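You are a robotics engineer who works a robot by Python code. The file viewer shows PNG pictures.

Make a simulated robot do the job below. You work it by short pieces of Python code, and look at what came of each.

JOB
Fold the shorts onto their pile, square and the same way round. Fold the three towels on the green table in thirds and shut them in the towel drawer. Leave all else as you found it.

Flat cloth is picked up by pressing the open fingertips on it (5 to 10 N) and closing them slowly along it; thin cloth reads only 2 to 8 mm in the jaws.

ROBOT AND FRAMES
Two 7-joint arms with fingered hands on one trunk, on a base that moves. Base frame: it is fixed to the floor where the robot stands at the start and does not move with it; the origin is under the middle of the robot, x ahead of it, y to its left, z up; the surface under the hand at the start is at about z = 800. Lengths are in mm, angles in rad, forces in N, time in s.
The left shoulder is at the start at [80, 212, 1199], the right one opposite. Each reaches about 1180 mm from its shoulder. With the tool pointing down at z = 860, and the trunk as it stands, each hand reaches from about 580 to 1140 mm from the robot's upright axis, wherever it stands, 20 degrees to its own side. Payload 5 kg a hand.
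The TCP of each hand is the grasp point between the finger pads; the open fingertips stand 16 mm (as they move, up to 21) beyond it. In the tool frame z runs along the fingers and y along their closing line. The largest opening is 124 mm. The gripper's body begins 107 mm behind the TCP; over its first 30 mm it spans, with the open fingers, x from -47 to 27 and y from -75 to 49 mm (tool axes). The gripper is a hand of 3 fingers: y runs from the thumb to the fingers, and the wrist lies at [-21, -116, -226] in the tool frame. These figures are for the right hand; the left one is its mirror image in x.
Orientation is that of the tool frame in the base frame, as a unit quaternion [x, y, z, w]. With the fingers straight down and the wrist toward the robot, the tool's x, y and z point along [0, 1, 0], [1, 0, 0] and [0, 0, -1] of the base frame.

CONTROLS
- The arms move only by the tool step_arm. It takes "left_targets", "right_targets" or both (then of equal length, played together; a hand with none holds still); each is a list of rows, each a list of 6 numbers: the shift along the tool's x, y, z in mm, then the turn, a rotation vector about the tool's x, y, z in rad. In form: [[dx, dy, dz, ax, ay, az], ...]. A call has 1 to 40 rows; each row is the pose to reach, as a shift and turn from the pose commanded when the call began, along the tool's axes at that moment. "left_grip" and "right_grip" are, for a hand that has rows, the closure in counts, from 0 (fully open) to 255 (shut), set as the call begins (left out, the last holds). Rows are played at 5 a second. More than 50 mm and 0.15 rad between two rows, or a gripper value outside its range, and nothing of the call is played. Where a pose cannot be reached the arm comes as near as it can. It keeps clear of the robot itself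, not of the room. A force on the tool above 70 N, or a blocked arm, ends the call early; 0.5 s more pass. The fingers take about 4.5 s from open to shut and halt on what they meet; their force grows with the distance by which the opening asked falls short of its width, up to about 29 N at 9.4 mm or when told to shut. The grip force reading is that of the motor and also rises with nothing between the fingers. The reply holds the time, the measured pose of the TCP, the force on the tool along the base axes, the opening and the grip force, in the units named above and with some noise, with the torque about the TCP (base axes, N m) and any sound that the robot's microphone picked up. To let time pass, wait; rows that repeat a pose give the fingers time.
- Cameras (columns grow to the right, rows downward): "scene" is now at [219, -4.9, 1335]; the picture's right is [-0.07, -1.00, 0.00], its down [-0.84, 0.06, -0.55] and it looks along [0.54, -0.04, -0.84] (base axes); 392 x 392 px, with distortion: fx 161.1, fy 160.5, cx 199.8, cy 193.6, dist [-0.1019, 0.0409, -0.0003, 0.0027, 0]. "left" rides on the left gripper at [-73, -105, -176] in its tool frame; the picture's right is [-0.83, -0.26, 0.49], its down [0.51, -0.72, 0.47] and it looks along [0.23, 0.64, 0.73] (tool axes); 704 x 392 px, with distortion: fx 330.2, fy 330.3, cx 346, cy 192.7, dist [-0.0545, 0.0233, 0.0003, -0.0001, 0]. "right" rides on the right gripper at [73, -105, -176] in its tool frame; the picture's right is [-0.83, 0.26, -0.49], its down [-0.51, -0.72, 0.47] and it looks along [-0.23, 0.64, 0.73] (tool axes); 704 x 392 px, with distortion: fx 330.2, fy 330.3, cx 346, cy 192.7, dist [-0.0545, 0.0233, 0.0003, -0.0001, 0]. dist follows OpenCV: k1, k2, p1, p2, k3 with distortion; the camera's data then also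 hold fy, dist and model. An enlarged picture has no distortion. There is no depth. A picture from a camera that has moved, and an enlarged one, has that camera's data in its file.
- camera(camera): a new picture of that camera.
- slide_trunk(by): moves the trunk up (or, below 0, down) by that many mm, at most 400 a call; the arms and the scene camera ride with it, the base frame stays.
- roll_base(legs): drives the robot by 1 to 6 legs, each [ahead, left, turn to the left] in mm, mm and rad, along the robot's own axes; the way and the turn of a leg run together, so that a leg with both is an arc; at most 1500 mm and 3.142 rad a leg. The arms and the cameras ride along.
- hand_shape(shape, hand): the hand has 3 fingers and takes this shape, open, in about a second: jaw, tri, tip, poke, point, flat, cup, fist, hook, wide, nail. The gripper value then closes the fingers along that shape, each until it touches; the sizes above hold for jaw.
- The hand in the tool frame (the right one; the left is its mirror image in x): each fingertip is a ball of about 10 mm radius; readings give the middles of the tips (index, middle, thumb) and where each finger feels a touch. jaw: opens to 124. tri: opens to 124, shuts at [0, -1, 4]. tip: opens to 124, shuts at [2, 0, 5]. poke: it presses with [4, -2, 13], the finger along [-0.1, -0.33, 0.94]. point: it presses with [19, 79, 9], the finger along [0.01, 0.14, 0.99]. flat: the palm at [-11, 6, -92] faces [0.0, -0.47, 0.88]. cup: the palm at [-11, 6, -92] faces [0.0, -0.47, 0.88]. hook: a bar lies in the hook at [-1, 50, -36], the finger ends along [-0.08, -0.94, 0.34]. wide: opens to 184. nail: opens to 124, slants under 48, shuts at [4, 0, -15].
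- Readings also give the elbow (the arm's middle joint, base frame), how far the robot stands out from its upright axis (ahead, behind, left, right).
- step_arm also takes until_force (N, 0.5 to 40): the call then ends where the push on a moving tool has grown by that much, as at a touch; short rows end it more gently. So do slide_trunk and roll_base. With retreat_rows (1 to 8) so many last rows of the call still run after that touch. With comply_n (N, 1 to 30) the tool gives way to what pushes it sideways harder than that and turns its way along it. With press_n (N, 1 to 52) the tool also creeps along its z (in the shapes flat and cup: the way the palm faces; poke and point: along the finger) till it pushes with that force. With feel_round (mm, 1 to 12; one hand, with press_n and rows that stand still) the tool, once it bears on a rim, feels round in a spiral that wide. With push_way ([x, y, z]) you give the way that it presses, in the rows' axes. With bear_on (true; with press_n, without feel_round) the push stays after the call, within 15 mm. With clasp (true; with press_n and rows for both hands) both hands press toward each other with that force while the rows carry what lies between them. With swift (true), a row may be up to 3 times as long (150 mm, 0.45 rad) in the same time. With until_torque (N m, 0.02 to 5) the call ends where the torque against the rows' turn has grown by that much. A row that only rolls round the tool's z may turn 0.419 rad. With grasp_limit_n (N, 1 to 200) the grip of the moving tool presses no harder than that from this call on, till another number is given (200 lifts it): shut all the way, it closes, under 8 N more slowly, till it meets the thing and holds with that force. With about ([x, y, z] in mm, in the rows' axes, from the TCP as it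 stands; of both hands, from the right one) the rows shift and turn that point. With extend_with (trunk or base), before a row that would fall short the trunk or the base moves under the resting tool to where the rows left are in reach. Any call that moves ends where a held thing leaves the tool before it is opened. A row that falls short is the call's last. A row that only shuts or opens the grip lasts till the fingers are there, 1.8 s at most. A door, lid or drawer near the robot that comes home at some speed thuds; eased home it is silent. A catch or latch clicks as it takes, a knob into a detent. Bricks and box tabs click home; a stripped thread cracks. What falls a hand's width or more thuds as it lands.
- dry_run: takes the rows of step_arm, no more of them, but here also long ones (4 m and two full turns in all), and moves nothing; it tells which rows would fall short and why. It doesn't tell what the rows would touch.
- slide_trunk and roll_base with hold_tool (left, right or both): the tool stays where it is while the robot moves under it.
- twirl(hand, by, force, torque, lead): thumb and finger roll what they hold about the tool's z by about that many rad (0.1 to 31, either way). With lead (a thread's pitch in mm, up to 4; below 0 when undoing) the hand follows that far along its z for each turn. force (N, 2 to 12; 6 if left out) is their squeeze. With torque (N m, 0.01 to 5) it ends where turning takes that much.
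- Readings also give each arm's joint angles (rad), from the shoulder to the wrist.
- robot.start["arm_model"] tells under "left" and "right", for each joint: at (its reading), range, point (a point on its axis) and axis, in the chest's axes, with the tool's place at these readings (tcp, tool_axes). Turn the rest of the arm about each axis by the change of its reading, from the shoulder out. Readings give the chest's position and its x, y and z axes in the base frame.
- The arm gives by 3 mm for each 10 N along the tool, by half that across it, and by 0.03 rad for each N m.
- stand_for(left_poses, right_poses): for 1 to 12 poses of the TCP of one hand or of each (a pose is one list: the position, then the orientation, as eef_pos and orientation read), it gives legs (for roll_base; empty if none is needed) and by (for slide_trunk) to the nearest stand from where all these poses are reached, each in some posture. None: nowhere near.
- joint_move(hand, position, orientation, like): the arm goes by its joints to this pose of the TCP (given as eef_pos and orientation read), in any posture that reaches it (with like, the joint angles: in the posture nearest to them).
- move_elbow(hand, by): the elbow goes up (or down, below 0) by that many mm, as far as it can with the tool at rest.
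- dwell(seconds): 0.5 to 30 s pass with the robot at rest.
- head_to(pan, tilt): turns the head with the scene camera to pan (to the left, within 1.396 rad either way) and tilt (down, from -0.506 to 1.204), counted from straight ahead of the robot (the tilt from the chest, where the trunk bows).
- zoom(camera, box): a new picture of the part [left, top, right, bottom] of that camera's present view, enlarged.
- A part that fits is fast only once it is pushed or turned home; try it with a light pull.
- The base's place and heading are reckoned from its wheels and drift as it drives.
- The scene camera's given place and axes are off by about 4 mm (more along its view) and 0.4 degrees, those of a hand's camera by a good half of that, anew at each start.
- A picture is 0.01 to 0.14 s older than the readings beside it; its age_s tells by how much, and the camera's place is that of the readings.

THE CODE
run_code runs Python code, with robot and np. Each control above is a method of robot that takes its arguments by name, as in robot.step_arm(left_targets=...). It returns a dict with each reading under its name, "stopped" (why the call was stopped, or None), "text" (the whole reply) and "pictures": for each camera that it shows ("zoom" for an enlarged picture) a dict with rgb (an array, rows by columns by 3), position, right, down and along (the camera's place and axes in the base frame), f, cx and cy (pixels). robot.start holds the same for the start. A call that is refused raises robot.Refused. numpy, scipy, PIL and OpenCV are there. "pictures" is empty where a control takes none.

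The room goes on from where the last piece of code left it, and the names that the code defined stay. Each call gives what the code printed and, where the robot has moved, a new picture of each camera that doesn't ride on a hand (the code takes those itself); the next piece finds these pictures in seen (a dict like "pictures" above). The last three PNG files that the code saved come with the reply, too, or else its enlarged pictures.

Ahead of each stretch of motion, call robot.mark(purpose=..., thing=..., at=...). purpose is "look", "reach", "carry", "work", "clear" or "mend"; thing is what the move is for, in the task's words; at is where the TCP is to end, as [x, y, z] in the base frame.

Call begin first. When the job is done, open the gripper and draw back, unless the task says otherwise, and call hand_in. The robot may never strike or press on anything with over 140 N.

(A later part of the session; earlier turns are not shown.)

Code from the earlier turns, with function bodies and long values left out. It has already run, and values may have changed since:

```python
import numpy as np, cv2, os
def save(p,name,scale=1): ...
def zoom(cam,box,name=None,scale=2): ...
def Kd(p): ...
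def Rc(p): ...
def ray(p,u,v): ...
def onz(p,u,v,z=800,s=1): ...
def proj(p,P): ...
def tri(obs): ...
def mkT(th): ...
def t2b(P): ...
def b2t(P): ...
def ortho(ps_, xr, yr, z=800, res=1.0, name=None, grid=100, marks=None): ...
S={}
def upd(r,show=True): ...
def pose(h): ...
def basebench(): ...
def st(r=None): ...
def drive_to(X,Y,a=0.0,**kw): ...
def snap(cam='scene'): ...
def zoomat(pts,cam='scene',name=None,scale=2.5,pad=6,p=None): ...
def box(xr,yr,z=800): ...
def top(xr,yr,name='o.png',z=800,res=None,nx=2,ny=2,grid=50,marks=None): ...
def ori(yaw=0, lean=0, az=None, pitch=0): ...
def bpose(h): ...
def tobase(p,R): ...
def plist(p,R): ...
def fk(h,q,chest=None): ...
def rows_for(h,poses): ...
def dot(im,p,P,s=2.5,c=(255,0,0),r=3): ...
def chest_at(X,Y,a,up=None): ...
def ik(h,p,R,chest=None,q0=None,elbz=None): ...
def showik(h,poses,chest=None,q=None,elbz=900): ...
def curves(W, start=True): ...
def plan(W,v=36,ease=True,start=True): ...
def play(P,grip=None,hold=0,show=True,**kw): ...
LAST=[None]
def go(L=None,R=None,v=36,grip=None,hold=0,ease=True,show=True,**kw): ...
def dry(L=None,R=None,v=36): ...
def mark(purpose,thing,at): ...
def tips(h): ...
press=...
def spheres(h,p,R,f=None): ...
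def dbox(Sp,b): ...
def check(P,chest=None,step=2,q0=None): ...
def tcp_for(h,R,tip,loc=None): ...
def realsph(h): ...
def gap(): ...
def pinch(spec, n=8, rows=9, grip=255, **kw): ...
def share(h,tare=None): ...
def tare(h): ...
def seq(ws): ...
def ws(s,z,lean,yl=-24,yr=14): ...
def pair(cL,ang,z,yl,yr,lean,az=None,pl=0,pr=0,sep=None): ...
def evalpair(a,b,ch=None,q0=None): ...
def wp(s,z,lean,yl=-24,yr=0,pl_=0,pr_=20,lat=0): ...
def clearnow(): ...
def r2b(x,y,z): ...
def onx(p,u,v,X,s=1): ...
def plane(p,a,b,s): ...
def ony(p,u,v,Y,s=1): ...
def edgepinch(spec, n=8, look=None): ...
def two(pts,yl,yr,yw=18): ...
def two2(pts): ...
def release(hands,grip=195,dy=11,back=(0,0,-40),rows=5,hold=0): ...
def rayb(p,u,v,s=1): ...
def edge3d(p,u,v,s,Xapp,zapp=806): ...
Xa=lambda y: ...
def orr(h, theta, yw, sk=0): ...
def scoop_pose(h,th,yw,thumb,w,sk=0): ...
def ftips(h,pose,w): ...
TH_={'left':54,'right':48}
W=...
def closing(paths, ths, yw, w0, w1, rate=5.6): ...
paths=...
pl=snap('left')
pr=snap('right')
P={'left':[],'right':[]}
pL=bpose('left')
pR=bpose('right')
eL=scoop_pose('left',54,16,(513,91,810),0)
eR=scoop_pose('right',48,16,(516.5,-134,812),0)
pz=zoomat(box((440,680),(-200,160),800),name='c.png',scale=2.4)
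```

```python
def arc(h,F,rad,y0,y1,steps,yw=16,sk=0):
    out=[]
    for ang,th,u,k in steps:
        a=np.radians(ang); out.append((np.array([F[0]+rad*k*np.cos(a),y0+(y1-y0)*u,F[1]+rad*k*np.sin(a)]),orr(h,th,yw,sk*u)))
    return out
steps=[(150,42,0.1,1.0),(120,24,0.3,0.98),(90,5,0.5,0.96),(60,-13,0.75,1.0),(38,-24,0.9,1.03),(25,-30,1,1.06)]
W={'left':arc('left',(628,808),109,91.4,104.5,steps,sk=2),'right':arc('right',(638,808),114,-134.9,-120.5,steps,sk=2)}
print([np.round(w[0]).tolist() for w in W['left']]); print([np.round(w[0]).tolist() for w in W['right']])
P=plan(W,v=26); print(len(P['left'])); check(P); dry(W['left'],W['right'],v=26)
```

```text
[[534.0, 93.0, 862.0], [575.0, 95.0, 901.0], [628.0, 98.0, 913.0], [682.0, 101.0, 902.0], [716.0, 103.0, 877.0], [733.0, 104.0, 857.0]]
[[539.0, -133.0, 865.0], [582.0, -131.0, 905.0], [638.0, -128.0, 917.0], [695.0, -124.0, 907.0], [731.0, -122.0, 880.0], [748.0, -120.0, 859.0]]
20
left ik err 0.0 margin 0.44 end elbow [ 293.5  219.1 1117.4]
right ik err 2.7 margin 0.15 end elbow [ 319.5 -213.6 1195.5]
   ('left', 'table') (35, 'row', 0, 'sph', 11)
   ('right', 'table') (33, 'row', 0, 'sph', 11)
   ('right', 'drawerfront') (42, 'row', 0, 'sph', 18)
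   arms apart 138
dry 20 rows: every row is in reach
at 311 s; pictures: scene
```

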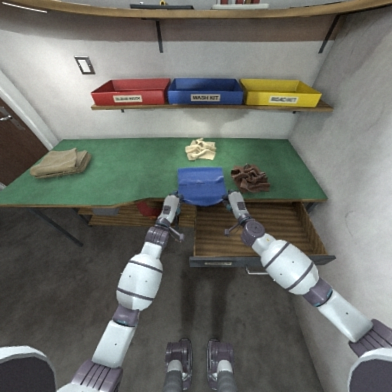

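```python
steps=[(150,42,0.1,1.0),(120,24,0.3,0.98),(90,5,0.5,0.96),(60,-12,0.75,1.0),(38,-22,0.9,1.03),(24,-26,1,1.06)]
W={'left':arc('left',(628,808),109,91.4,104.5,steps,sk=2),'right':arc('right',(638,808),113,-134.9,-120.5,steps,sk=2)}
mark('work','blue towel',[733,104,855])
go(W['left'],W['right'],v=26)
T=top((560,900),(-220,220),'o.png',z=815,nx=2,ny=2)
pl=snap('left'); pr=snap('right'); save(pl,'l.png',1.6); save(pr,'r.png',1.6)
```

```text
> left joints allow a turn about the tool's z of: [0.524, -0.698]
  > right joints allow a turn about the tool's z of: [0.524, -0.175]
  > stops so far: 1
L [733.5 105.3 853.8] z [-0.42, -0.29, -0.86] y [0.9, 0.03, -0.44] F [-0.1 -0.2  0.3] w 0.3 gf 28.7 elb [ 281.8  244.3 1093.8]
R [ 746.5 -121.6  855.7] z [-0.43, 0.26, -0.86] y [0.9, 0.03, -0.44] F [0.  2.4 2.2] w 0.0 gf 28.5 elb [ 306.  -276.  1160.8]
t 315.1 base [-198.347, -2.062, 0.004] trunk [-494.0, 70.0]
at 315 s; pictures: scene, o.png, l.png, r.png
```

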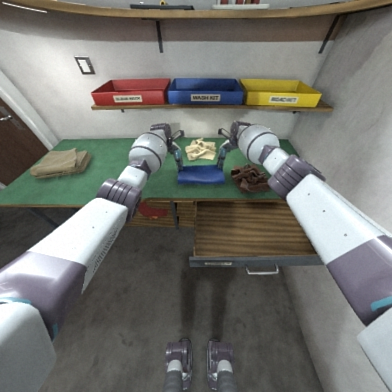

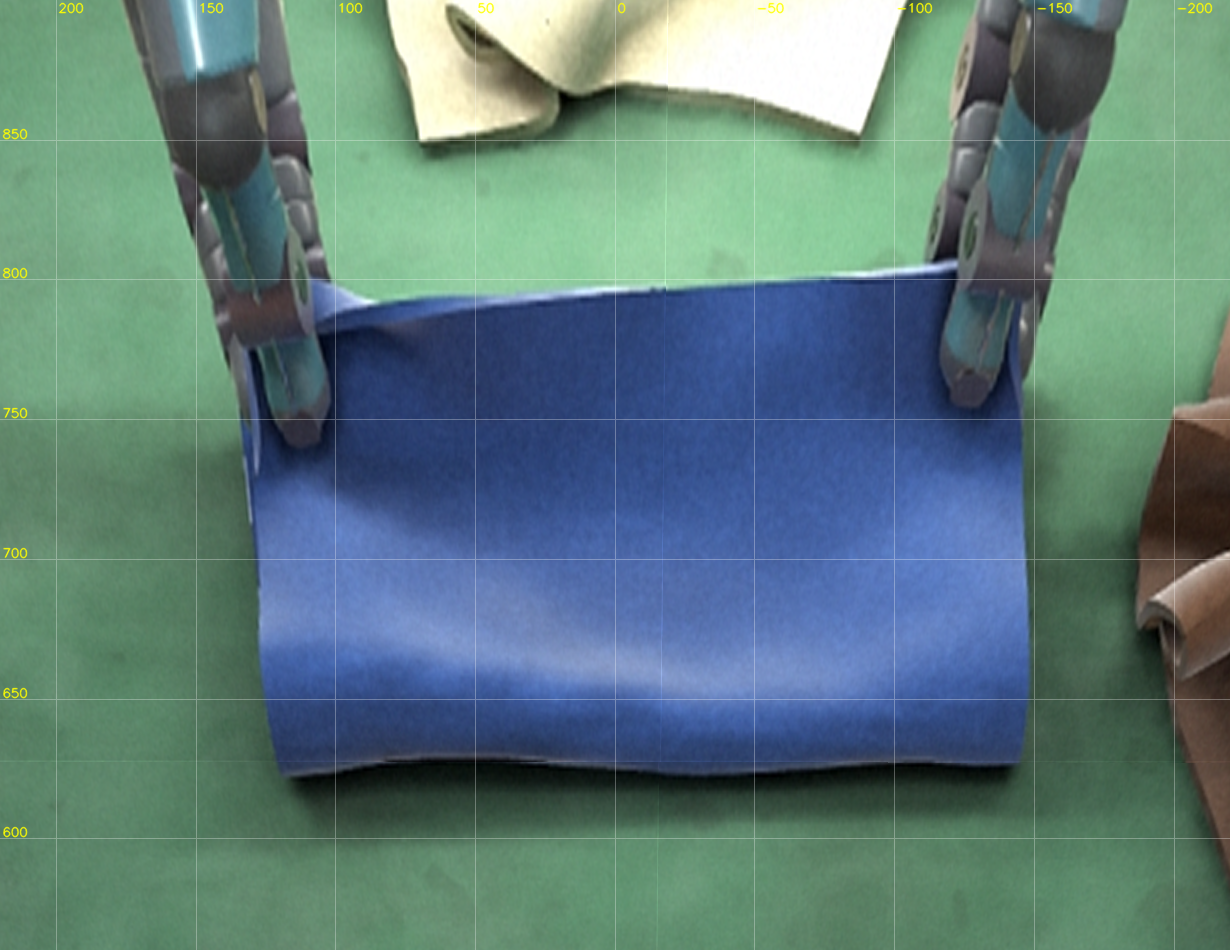

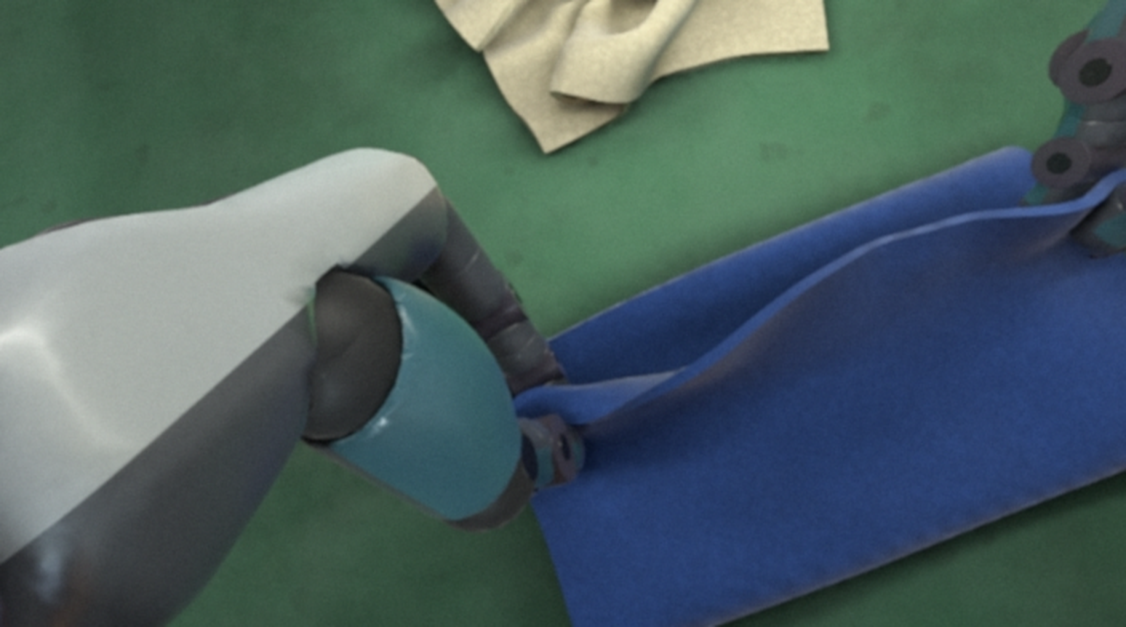

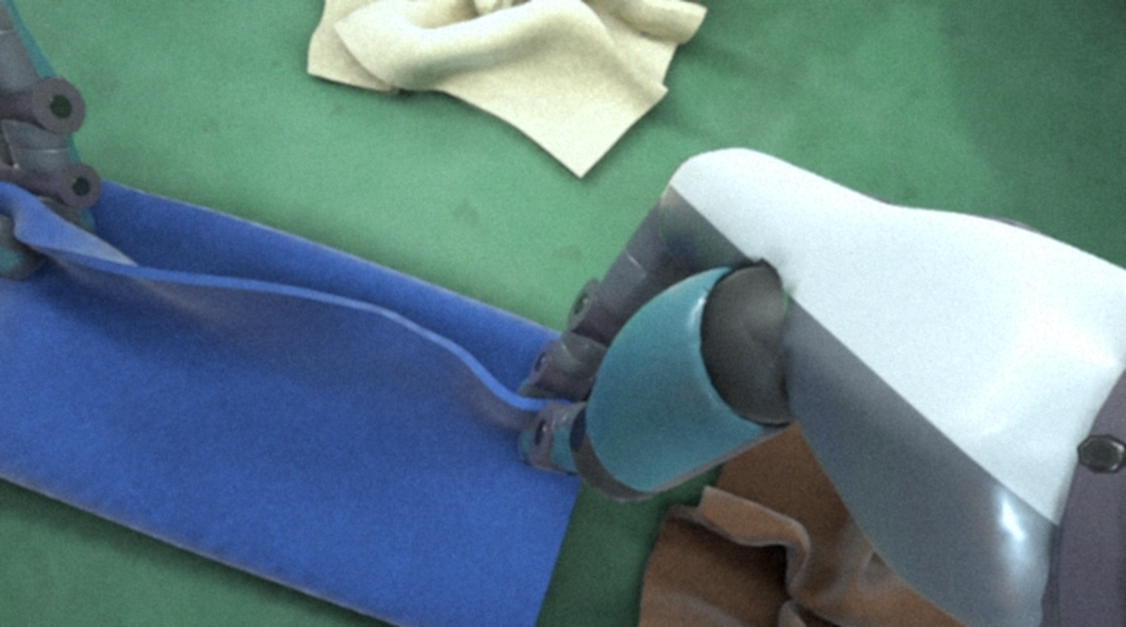

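```python
W={}
for h in('left','right'):
    p,R=bpose(h)
    W[h]=[(p+[10,0,0],orr(h,-23,16,2)),(p+[24,0,6],orr(h,-16,16,2)),(p+[38,0,26],orr(h,-7,16,2)),(p+[40,0,70],orr(h,5,16,2))]
mark('clear','blue towel',W['left'][-1][0])
P=plan(W,v=16); print(len(P['left'])); check(P)
play(P,grip=190)
T=top((560,900),(-220,220),'o.png',z=815,nx=2,ny=2)
pl=snap('left'); pr=snap('right'); save(pl,'l.png',1.6); save(pr,'r.png',1.6)
```

```text
13
left ik err 0.0 margin 0.51 end elbow [ 222.2  292.2 1012.4]
right ik err 0.0 margin 0.46 end elbow [ 255.2 -398.3 1121. ]
   ('left', 'table') (37, 'row', 0, 'sph', 3)
   ('right', 'table') (39, 'row', 0, 'sph', 3)
   arms apart 140
  > left joints allow a turn about the tool's z of: [1.222, -1.745]
  > right joints allow a turn about the tool's z of: [1.571, -1.047]
  > stops so far: 1
L [773.3 104.8 924.2] z [0.1, -0.27, -0.96] y [1.0, 0.04, 0.09] F [ 0.5 -0.2  0.3] w 32.2 gf 0.0 elb [ 221.5  292.3 1011. ]
R [ 787.2 -120.8  925.1] z [0.07, 0.27, -0.96] y [1.0, 0.03, 0.08] F [-0.4  1.4  1.6] w 32.5 gf 0.1 elb [ 258.1 -397.9 1127.1]
t 318.5 base [-198.347, -2.062, 0.004] trunk [-494.0, 70.0]
at 318 s; pictures: scene, o.png, l.png, r.png
```

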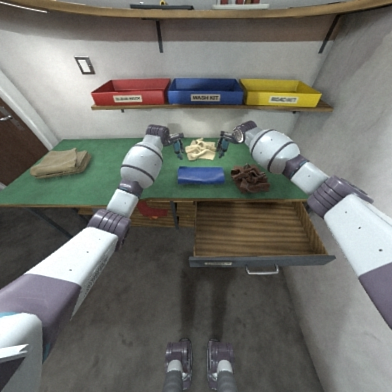

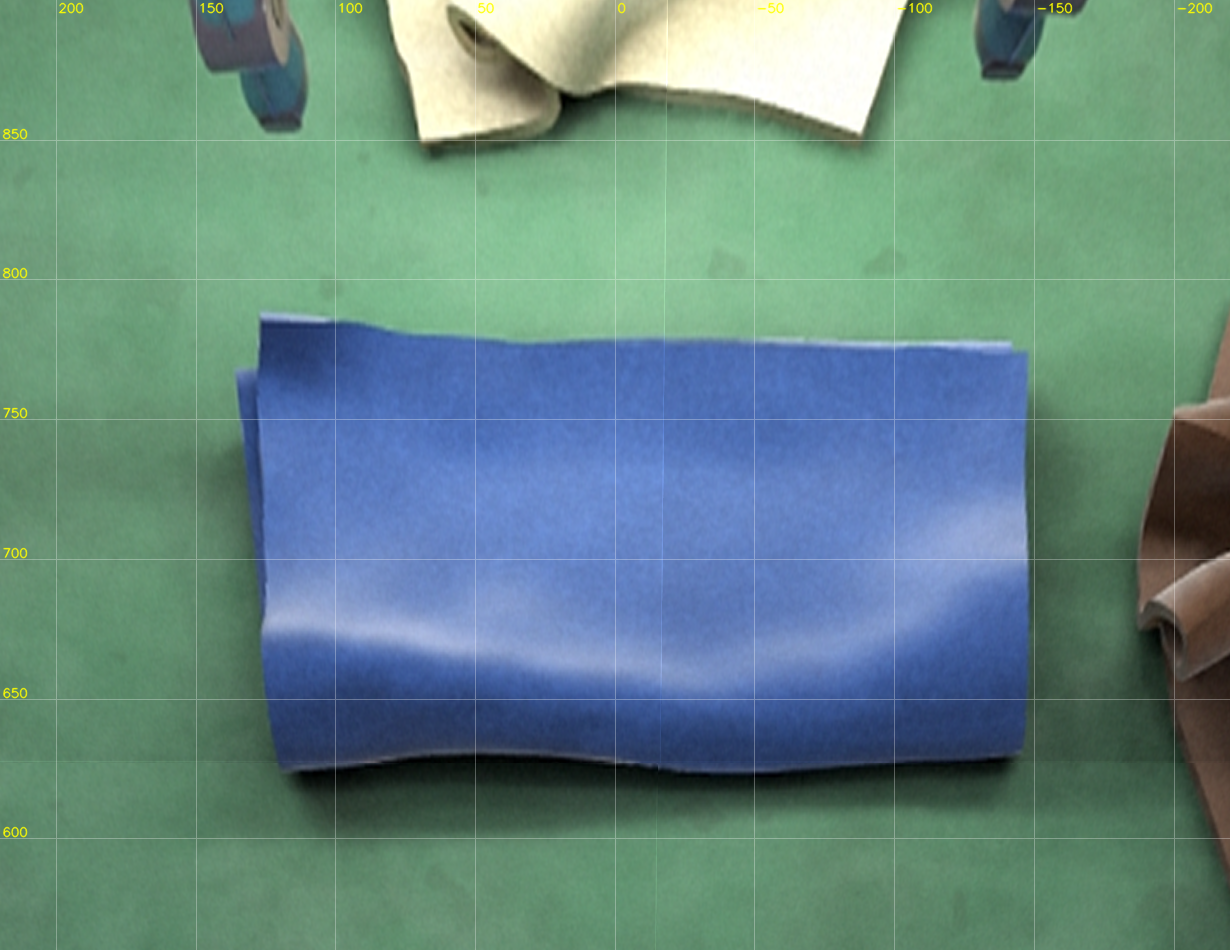

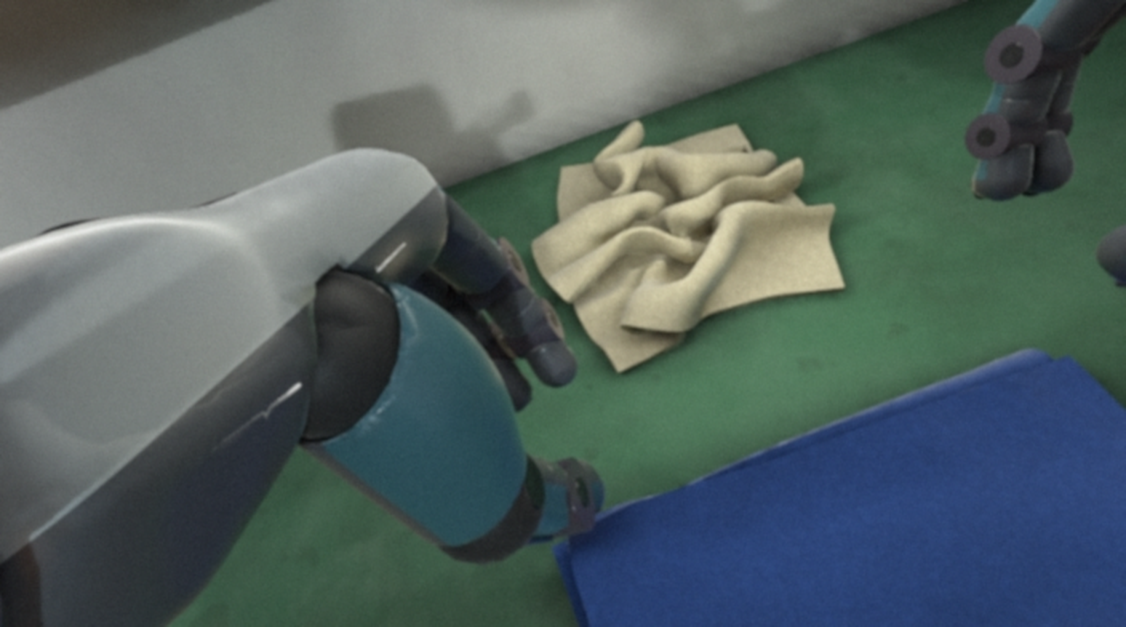

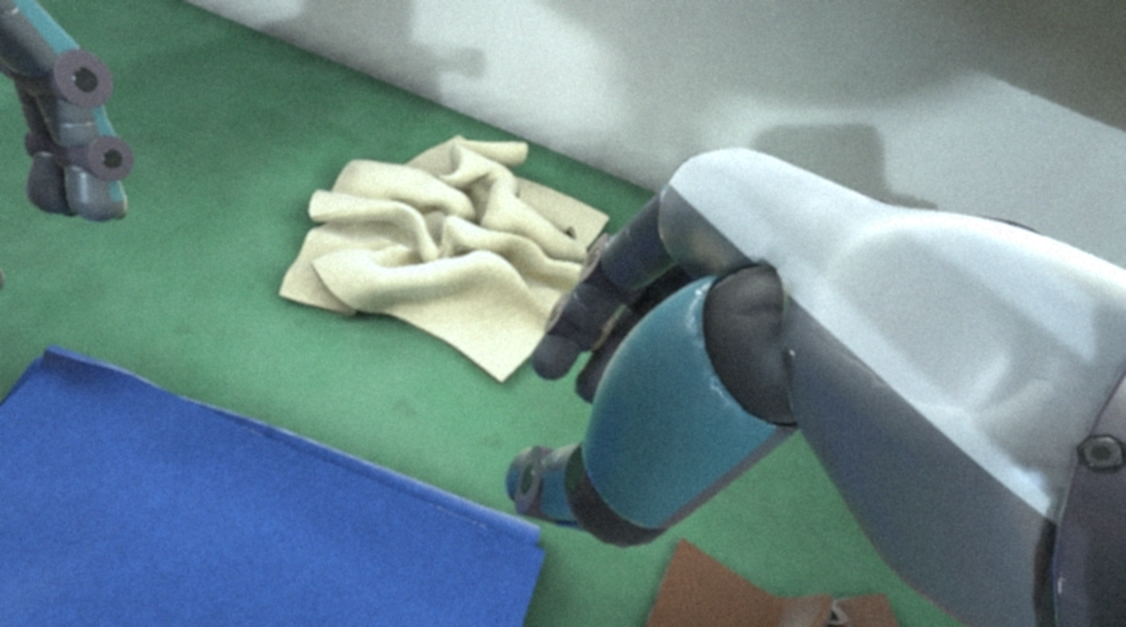

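```python
RL=ori(-89,pitch=4)
W={'left':[(np.array([745,108,905.]),ori(-40,pitch=4)),(np.array([706,105,868.]),ori(-82,pitch=4)),(np.array([700,104,845.]),RL),(np.array([700,104,829.]),RL)]}
P=plan(W,v=30); print(len(P['left'])); check(P)
Rr=bpose('right'); check({'left':P['left'],'right':[Rr]*len(P['left'])})
```

```text
20
left ik err 0.0 margin 0.51 end elbow [ 280.2  268.5 1096.9]
   ('left', 'table') (30, 'row', 19, 'sph', 11)
left ik err 0.0 margin 0.51 end elbow [ 280.2  268.5 1096.9]
right ik err 0.0 margin 0.86 end elbow [ 257.9 -398.3 1126.3]
   ('left', 'table') (30, 'row', 19, 'sph', 11)
   arms apart 140
at 318 s; pictures: none, as the robot has not moved
```

```python
mark('reach','folded blue towel',[700,104,823])
play({'left':P['left'][:-2]},grip=127,show=False)
TL=tare('left')
play({'left':P['left'][-2:]},show=False)
press(['left'],8,6)
share('left',TL); print(tips('left'))
z1=zoom('left',[230,130,530,380],'a.png',1.4)
pz=zoomat(box((610,790),(0,200),815),name='c.png',scale=2.4)
```

```text
> left joints allow a turn about the tool's z of: [0.0, -3.316]
  > stops so far: 1
L [700.5 104.1 826.1] z [0.0, -0.08, -1.0] y [0.02, -1.0, 0.08] F [-0.6 -0.1  8. ] w 62.6 gf 0.1 elb [ 281.   268.8 1098. ]
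R [ 786.9 -120.8  925.9] z [0.08, 0.27, -0.96] y [1.0, 0.03, 0.09] F [0.3 1.5 1.3] w 32.5 gf 0.0 elb [ 257.3 -399.9 1125.9]
t 324.7 base [-198.347, -2.062, 0.004] trunk [-494.0, 70.0]
left N 7.0 fingers 6.8 thumb 0.2 Fy 0.4
[[692.4  62.6 824.3]
 [716.1  62.8 825.3]
 [699.7 145.1 818.7]]
at 325 s; pictures: scene, a.png, c.png
```

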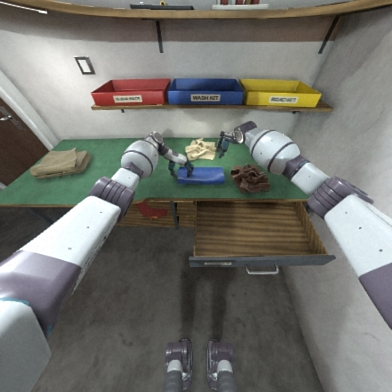

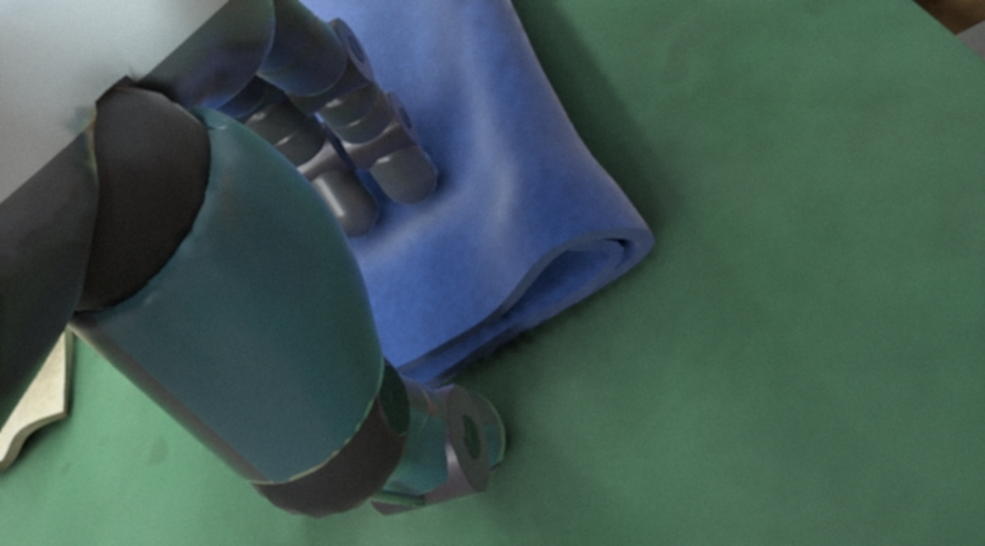

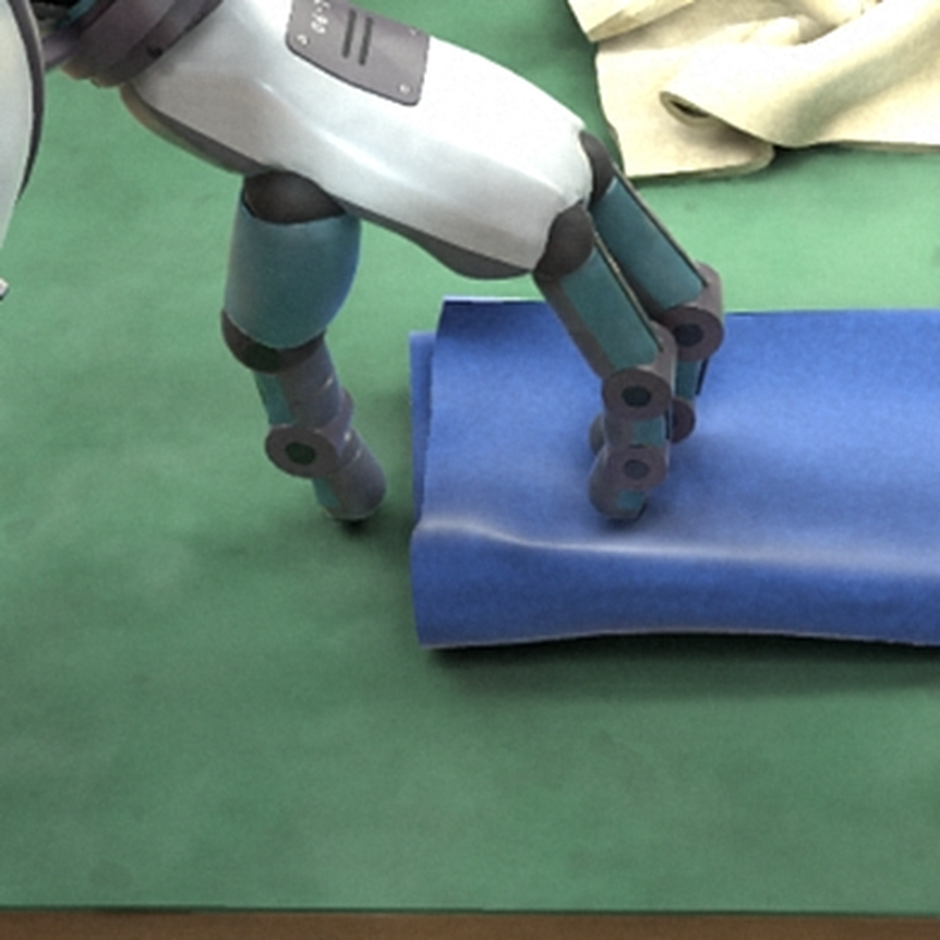

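```python
def curpitch(h):
    p,R=bpose(h); return np.degrees(np.arcsin(R.apply([0,1,0])[2]))
def tilt(h,dp,n=8,rows=3):
    r=robot.step_arm(**{h+'_targets':[[0,0,0,float(-np.radians(dp)),0,0]]*rows},press_n=n); upd(r,False); LAST[0]=r; return r
def gather(h,w1,grip,dz,n=8,k=0.5,extra=1,pmax=17):
    w0=S[h+'_gripper_width']; p0=curpitch(h); m=int(np.ceil((w0-w1)/5.6)); rows=[]
    b=p0-np.degrees(np.arcsin(dz/(w0+20)))
    for i in range(1,m+1+extra):
        w_=max(w1,w0-5.6*i); dp=min(pmax,np.degrees(np.arcsin(dz/(w_+20)))+b)-p0
        dy=(w0-w_)*k; a=np.radians(p0)
        rows.append([0,float(dy*np.cos(a)),float(dy*np.sin(a)),float(-np.radians(dp)),0,0])
    r=robot.step_arm(**{h+'_targets':rows,h+'_grip':int(grip)},press_n=n); upd(r); LAST[0]=r; return r
tilt('left',2.3); a=share('left',TL); print(tips('left'),curpitch('left'))
if a[1]>2 and a[0]>1:
    gather('left',30,196,8.5)
    share('left',TL); print(tips('left'),curpitch('left'))
z1=zoom('left',[230,130,530,380],'a.png',1.4)
pz=zoomat(box((610,790),(0,200),815),name='c.png',scale=2.4)
```

```text
left N 7.2 fingers 4.6 thumb 2.6 Fy -0.7
[[692.3  64.  826. ]
 [717.1  63.5 826. ]
 [699.  145.2 817.7]] 6.0296623220686305
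  > left joints allow a turn about the tool's z of: [0.0, -3.491]
  > stops so far: 1
L [700.9  86.4 826.2] z [0.01, -0.18, -0.98] y [0.03, -0.98, 0.18] F [ 0.2 -1.2  7.6] w 21.4 gf 2.3 elb [ 281.5  260.7 1097.9]
R [ 787.1 -120.9  926.3] z [0.08, 0.27, -0.96] y [1.0, 0.03, 0.09] F [0.1 1.4 1.4] w 32.5 gf 0.1 elb [ 257.3 -399.9 1125.9]
t 327.3 base [-198.347, -2.062, 0.004] trunk [-494.0, 70.0]
left N 6.3 fingers 4.7 thumb 1.6 Fy 2.2
[[693.1  69.3 824.7]
 [717.5  66.5 825.5]
 [699.2 103.5 821.1]] 10.273725679625764
at 328 s; pictures: scene, a.png, c.png
```

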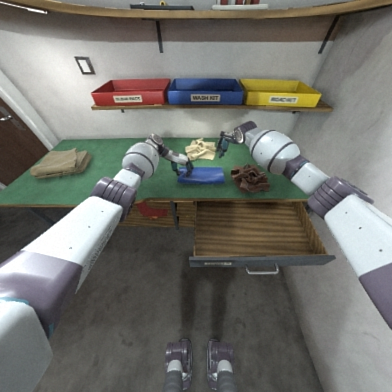

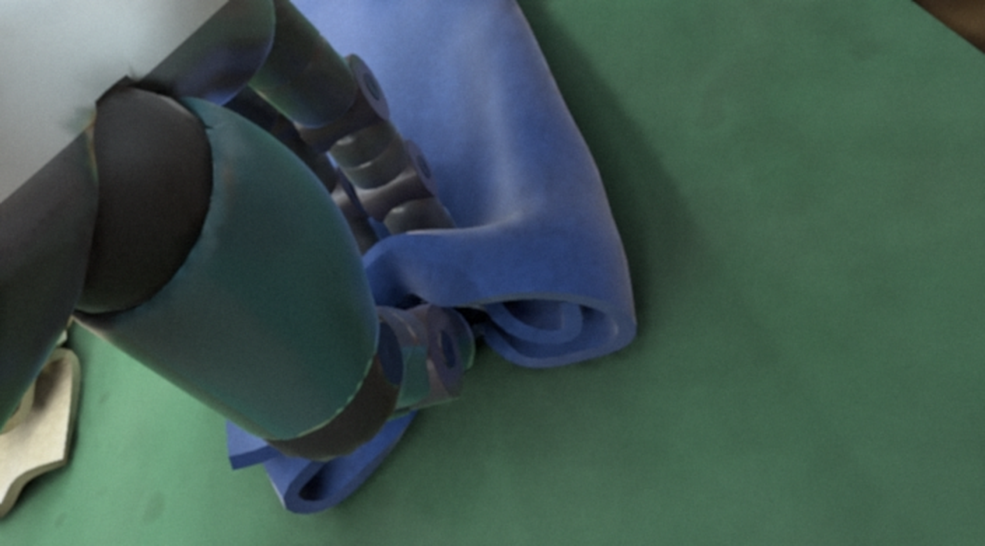

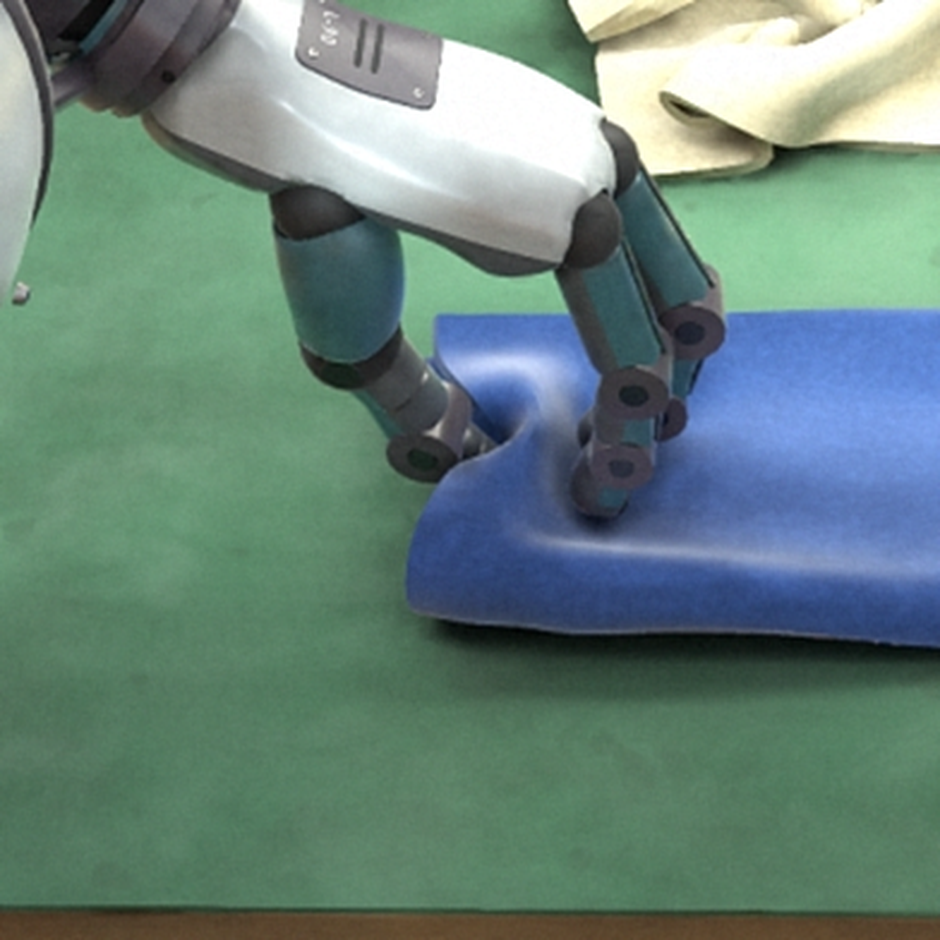

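```python
rows=[[0,float(9*min(1,(i+1)/4)),float(1.5*min(1,(i+1)/4)),float(-np.radians(3)*min(1,(i+1)/4)),0,0] for i in range(7)]
upd(robot.step_arm(left_targets=rows,left_grip=255,press_n=7))
print(S['left_fingertips'])
p,R=bpose('left')
mark('carry','folded blue towel',[305,-85,745])
go(L=[(p+[0,-4,25],R),(p+[0,-20,70],ori(-89,pitch=16))],v=16)
z1=zoom('left',[230,130,530,380],'a.png',1.4)
pz=zoomat(box((610,790),(-150,200),835),name='c.png',scale=2.4)
save(snap('right'),'r.png',1.5)
```

```text
> left joints allow a turn about the tool's z of: [0.0, -3.491]
  > stops so far: 1
L [701.7  79.5 826.9] z [0.01, -0.22, -0.98] y [0.03, -0.98, 0.22] F [2.8 1.3 8.4] w 10.8 gf 29.1 elb [ 281.7  258.5 1098. ]
R [ 787.  -120.9  926. ] z [0.08, 0.27, -0.96] y [1.0, 0.03, 0.09] F [0.  1.3 1.4] w 32.5 gf 0.0 elb [ 257.3 -399.9 1125.9]
t 329.7 base [-198.347, -2.062, 0.004] trunk [-494.0, 70.0]
[[-9.9, 12.5, 3.8], [15.2, 12.0, 4.1], [-0.6, -11.1, 1.5]]
  > left joints allow a turn about the tool's z of: [0.175, -3.491]
  > stops so far: 1
L [700.7  58.5 893.6] z [-0.0, -0.28, -0.96] y [0.02, -0.96, 0.28] F [-0.  -0.3  0.6] w 6.5 gf 28.8 elb [ 279.6  266.1 1095. ]
R [ 787.6 -120.8  926. ] z [0.08, 0.27, -0.96] y [1.0, 0.03, 0.09] F [0.5 1.5 1.3] w 32.5 gf 0.1 elb [ 257.3 -399.9 1125.9]
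t 331.4 base [-198.347, -2.062, 0.004] trunk [-494.0, 70.0]
at 331 s; pictures: scene, a.png, c.png, r.png
```

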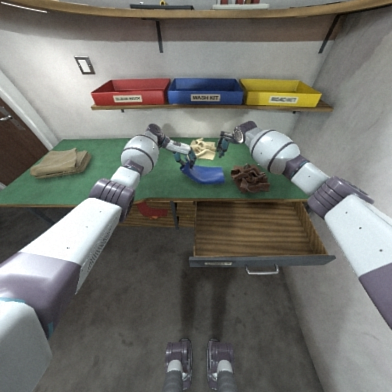

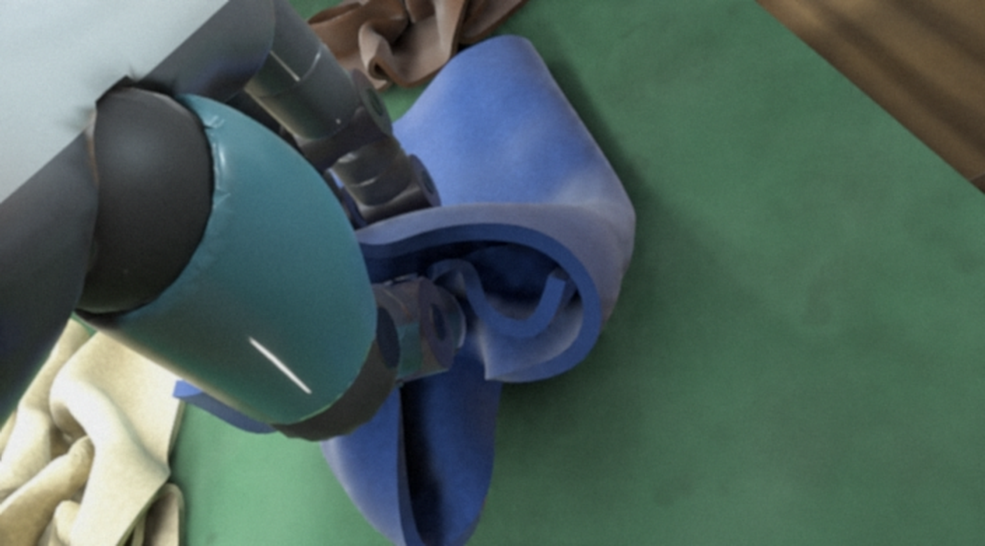

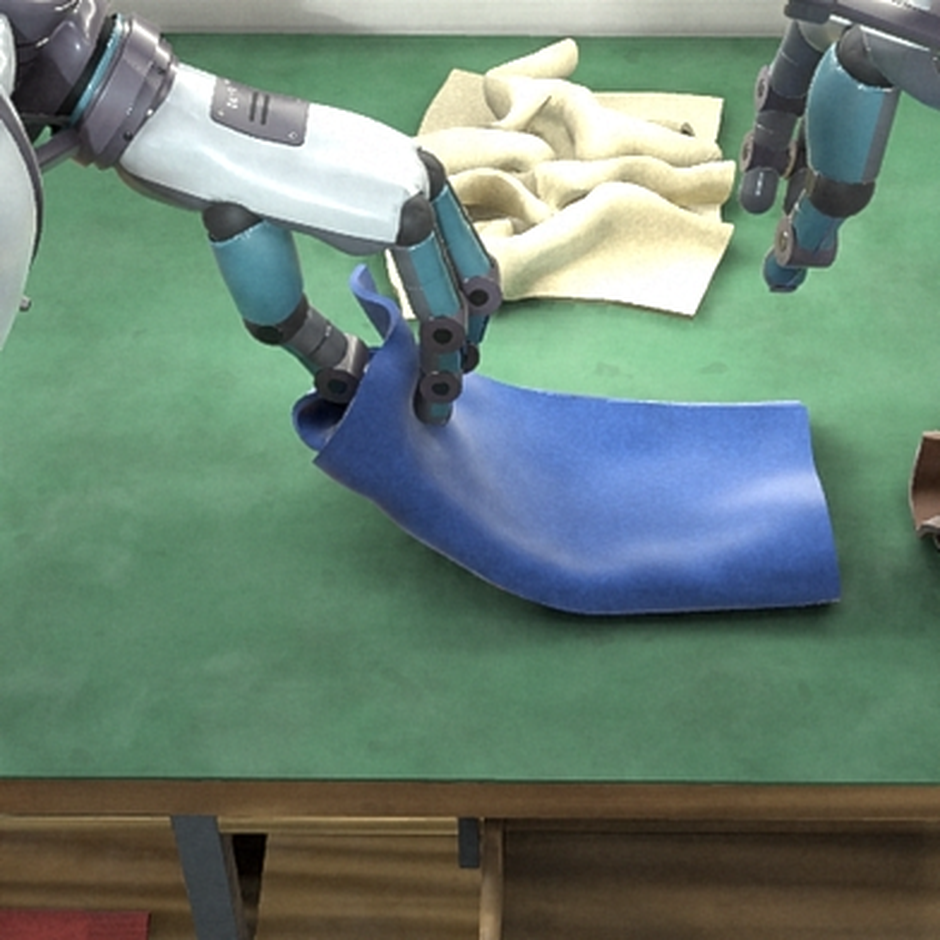

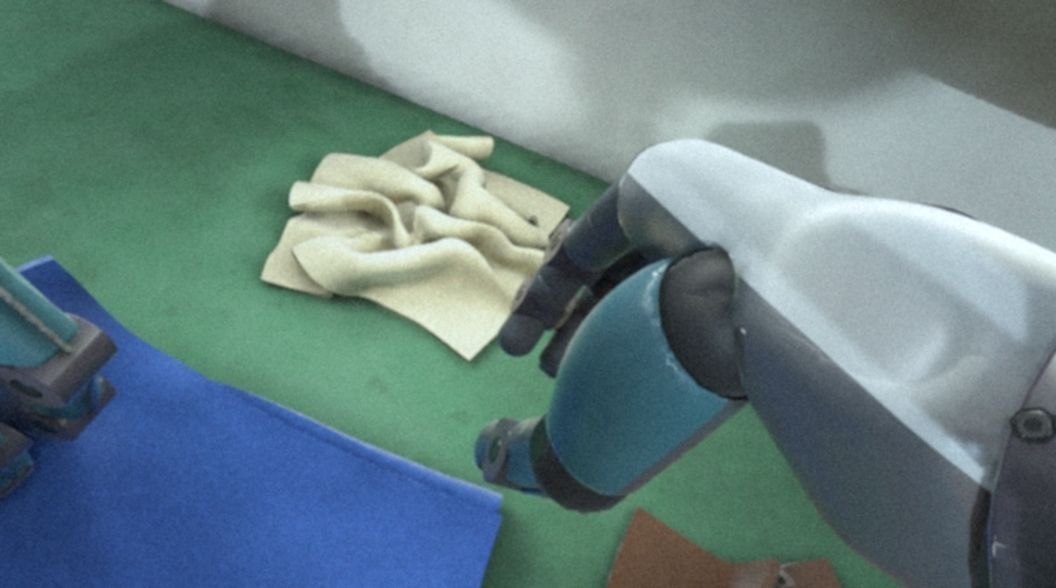

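```python
W={'left':[(np.array([697,8,985.]),ori(-82,pitch=17)),(np.array([672,-30,1068.]),ori(-58,pitch=17)),(np.array([585,-62,1080.]),ori(-24,pitch=16)),(np.array([500,-85,1066.]),ori(-3,pitch=15)),(np.array([492,-88,1000.]),ori(0,pitch=15))]}
P=plan(W,v=28); print(len(P['left'])); check({'left':P['left'],'right':[bpose('right')]*len(P['left'])})
play(P)
import time; time.sleep(1.5)
ps=snap(); pz=zoomat(np.array([[500,100,1050],[500,-280,1050],[300,100,692],[300,-280,692.]]),name='c.png',scale=2.4,p=ps)
save(snap('left'),'l.png',1.5)
```

```text
24
left ik err 0.0 margin 0.25 end elbow [110.2 196.7 901.2]
right ik err 0.0 margin 0.86 end elbow [ 257.4 -399.5 1125.9]
   arms apart -3
  > left joints allow a turn about the tool's z of: [4.363, -1.047]
  > stops so far: 1
L [ 491.8  -86.7 1000.1] z [0.26, -0.0, -0.97] y [0.97, -0.0, 0.26] F [-0.5 -0.2 -0.2] w 2.5 gf 28.8 elb [174.3 285.4 957.9]
R [ 787.6 -120.8  926.1] z [0.08, 0.27, -0.96] y [1.0, 0.03, 0.09] F [-0.1  1.8  1.4] w 32.5 gf 0.0 elb [ 257.2 -399.7 1125. ]
t 336.6 base [-198.347, -2.062, 0.004] trunk [-494.0, 70.0]
at 338 s; pictures: scene, c.png, l.png
```

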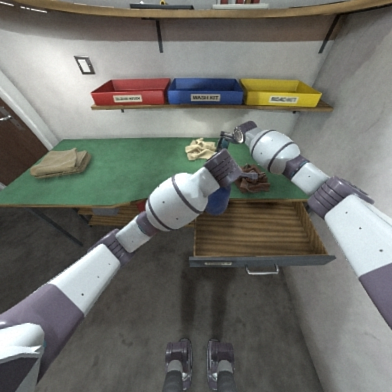

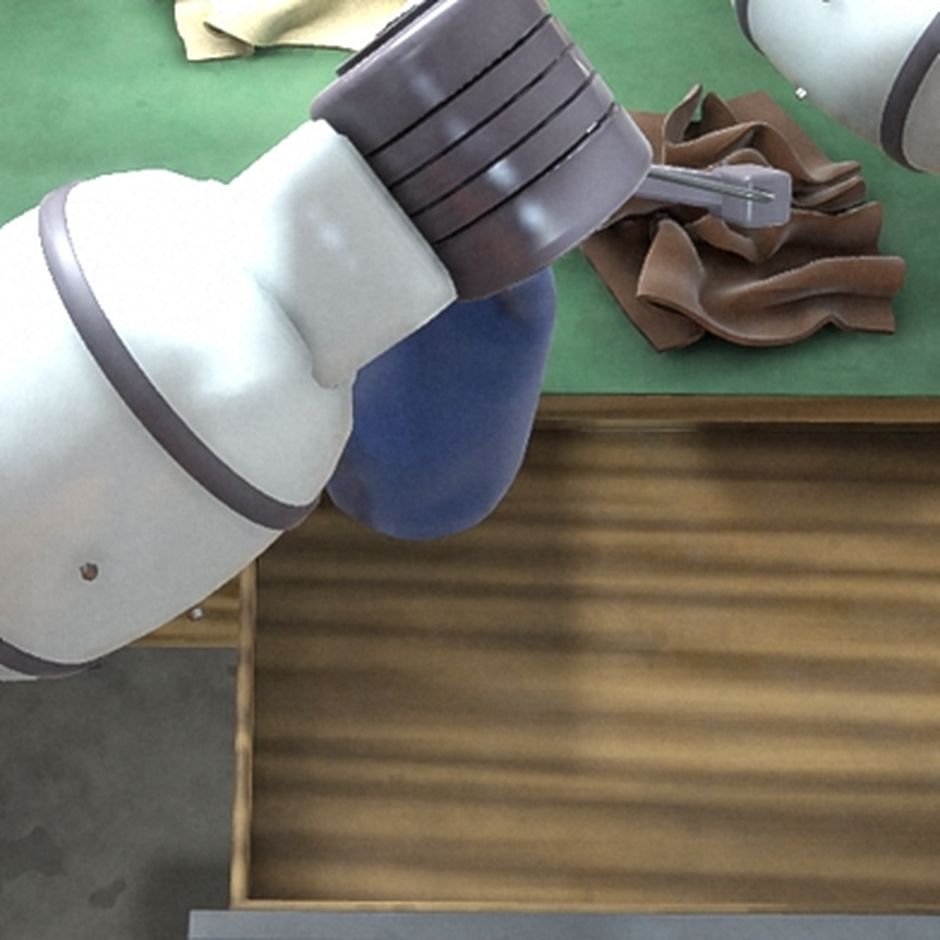

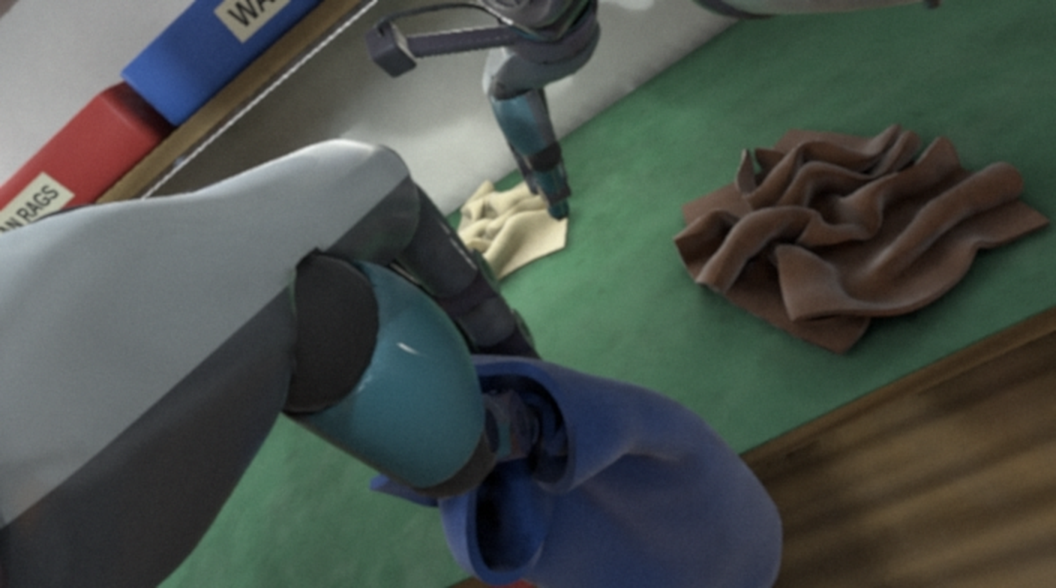

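```python
z1=zoom('left',[220,200,560,392],'a.png',1.6)
print(S['left_fingertips'],S.get('left_touch'))
pz2=zoomat(np.array([[520,0,900],[520,-200,900],[450,0,720],[450,-200,720.]]),name='c.png',scale=2.2)
save(snap('right'),'r.png',1.5)
for u,v in [(425,540),(330,490),(520,470),(553,300)]:
    print([np.round(onx(pz,u,v,X,2.4)).tolist() for X in (440,470,500,520)])
```

```text
[[-6.0, 9.0, 4.8], [16.3, 11.7, 4.3], [6.3, -10.2, 2.0]] [None, None, [-5.6, -48.2, 16.2]]
[[440.0, -85.0, 779.0], [470.0, -90.0, 734.0], [500.0, -96.0, 689.0], [520.0, -99.0, 659.0]]
[[440.0, -28.0, 829.0], [470.0, -30.0, 787.0], [500.0, -32.0, 746.0], [520.0, -33.0, 718.0]]
[[440.0, -132.0, 847.0], [470.0, -140.0, 807.0], [500.0, -149.0, 767.0], [520.0, -154.0, 740.0]]
[[440.0, -130.0, 982.0], [470.0, -139.0, 950.0], [500.0, -147.0, 919.0], [520.0, -153.0, 898.0]]
at 338 s; pictures: a.png, c.png, r.png
```

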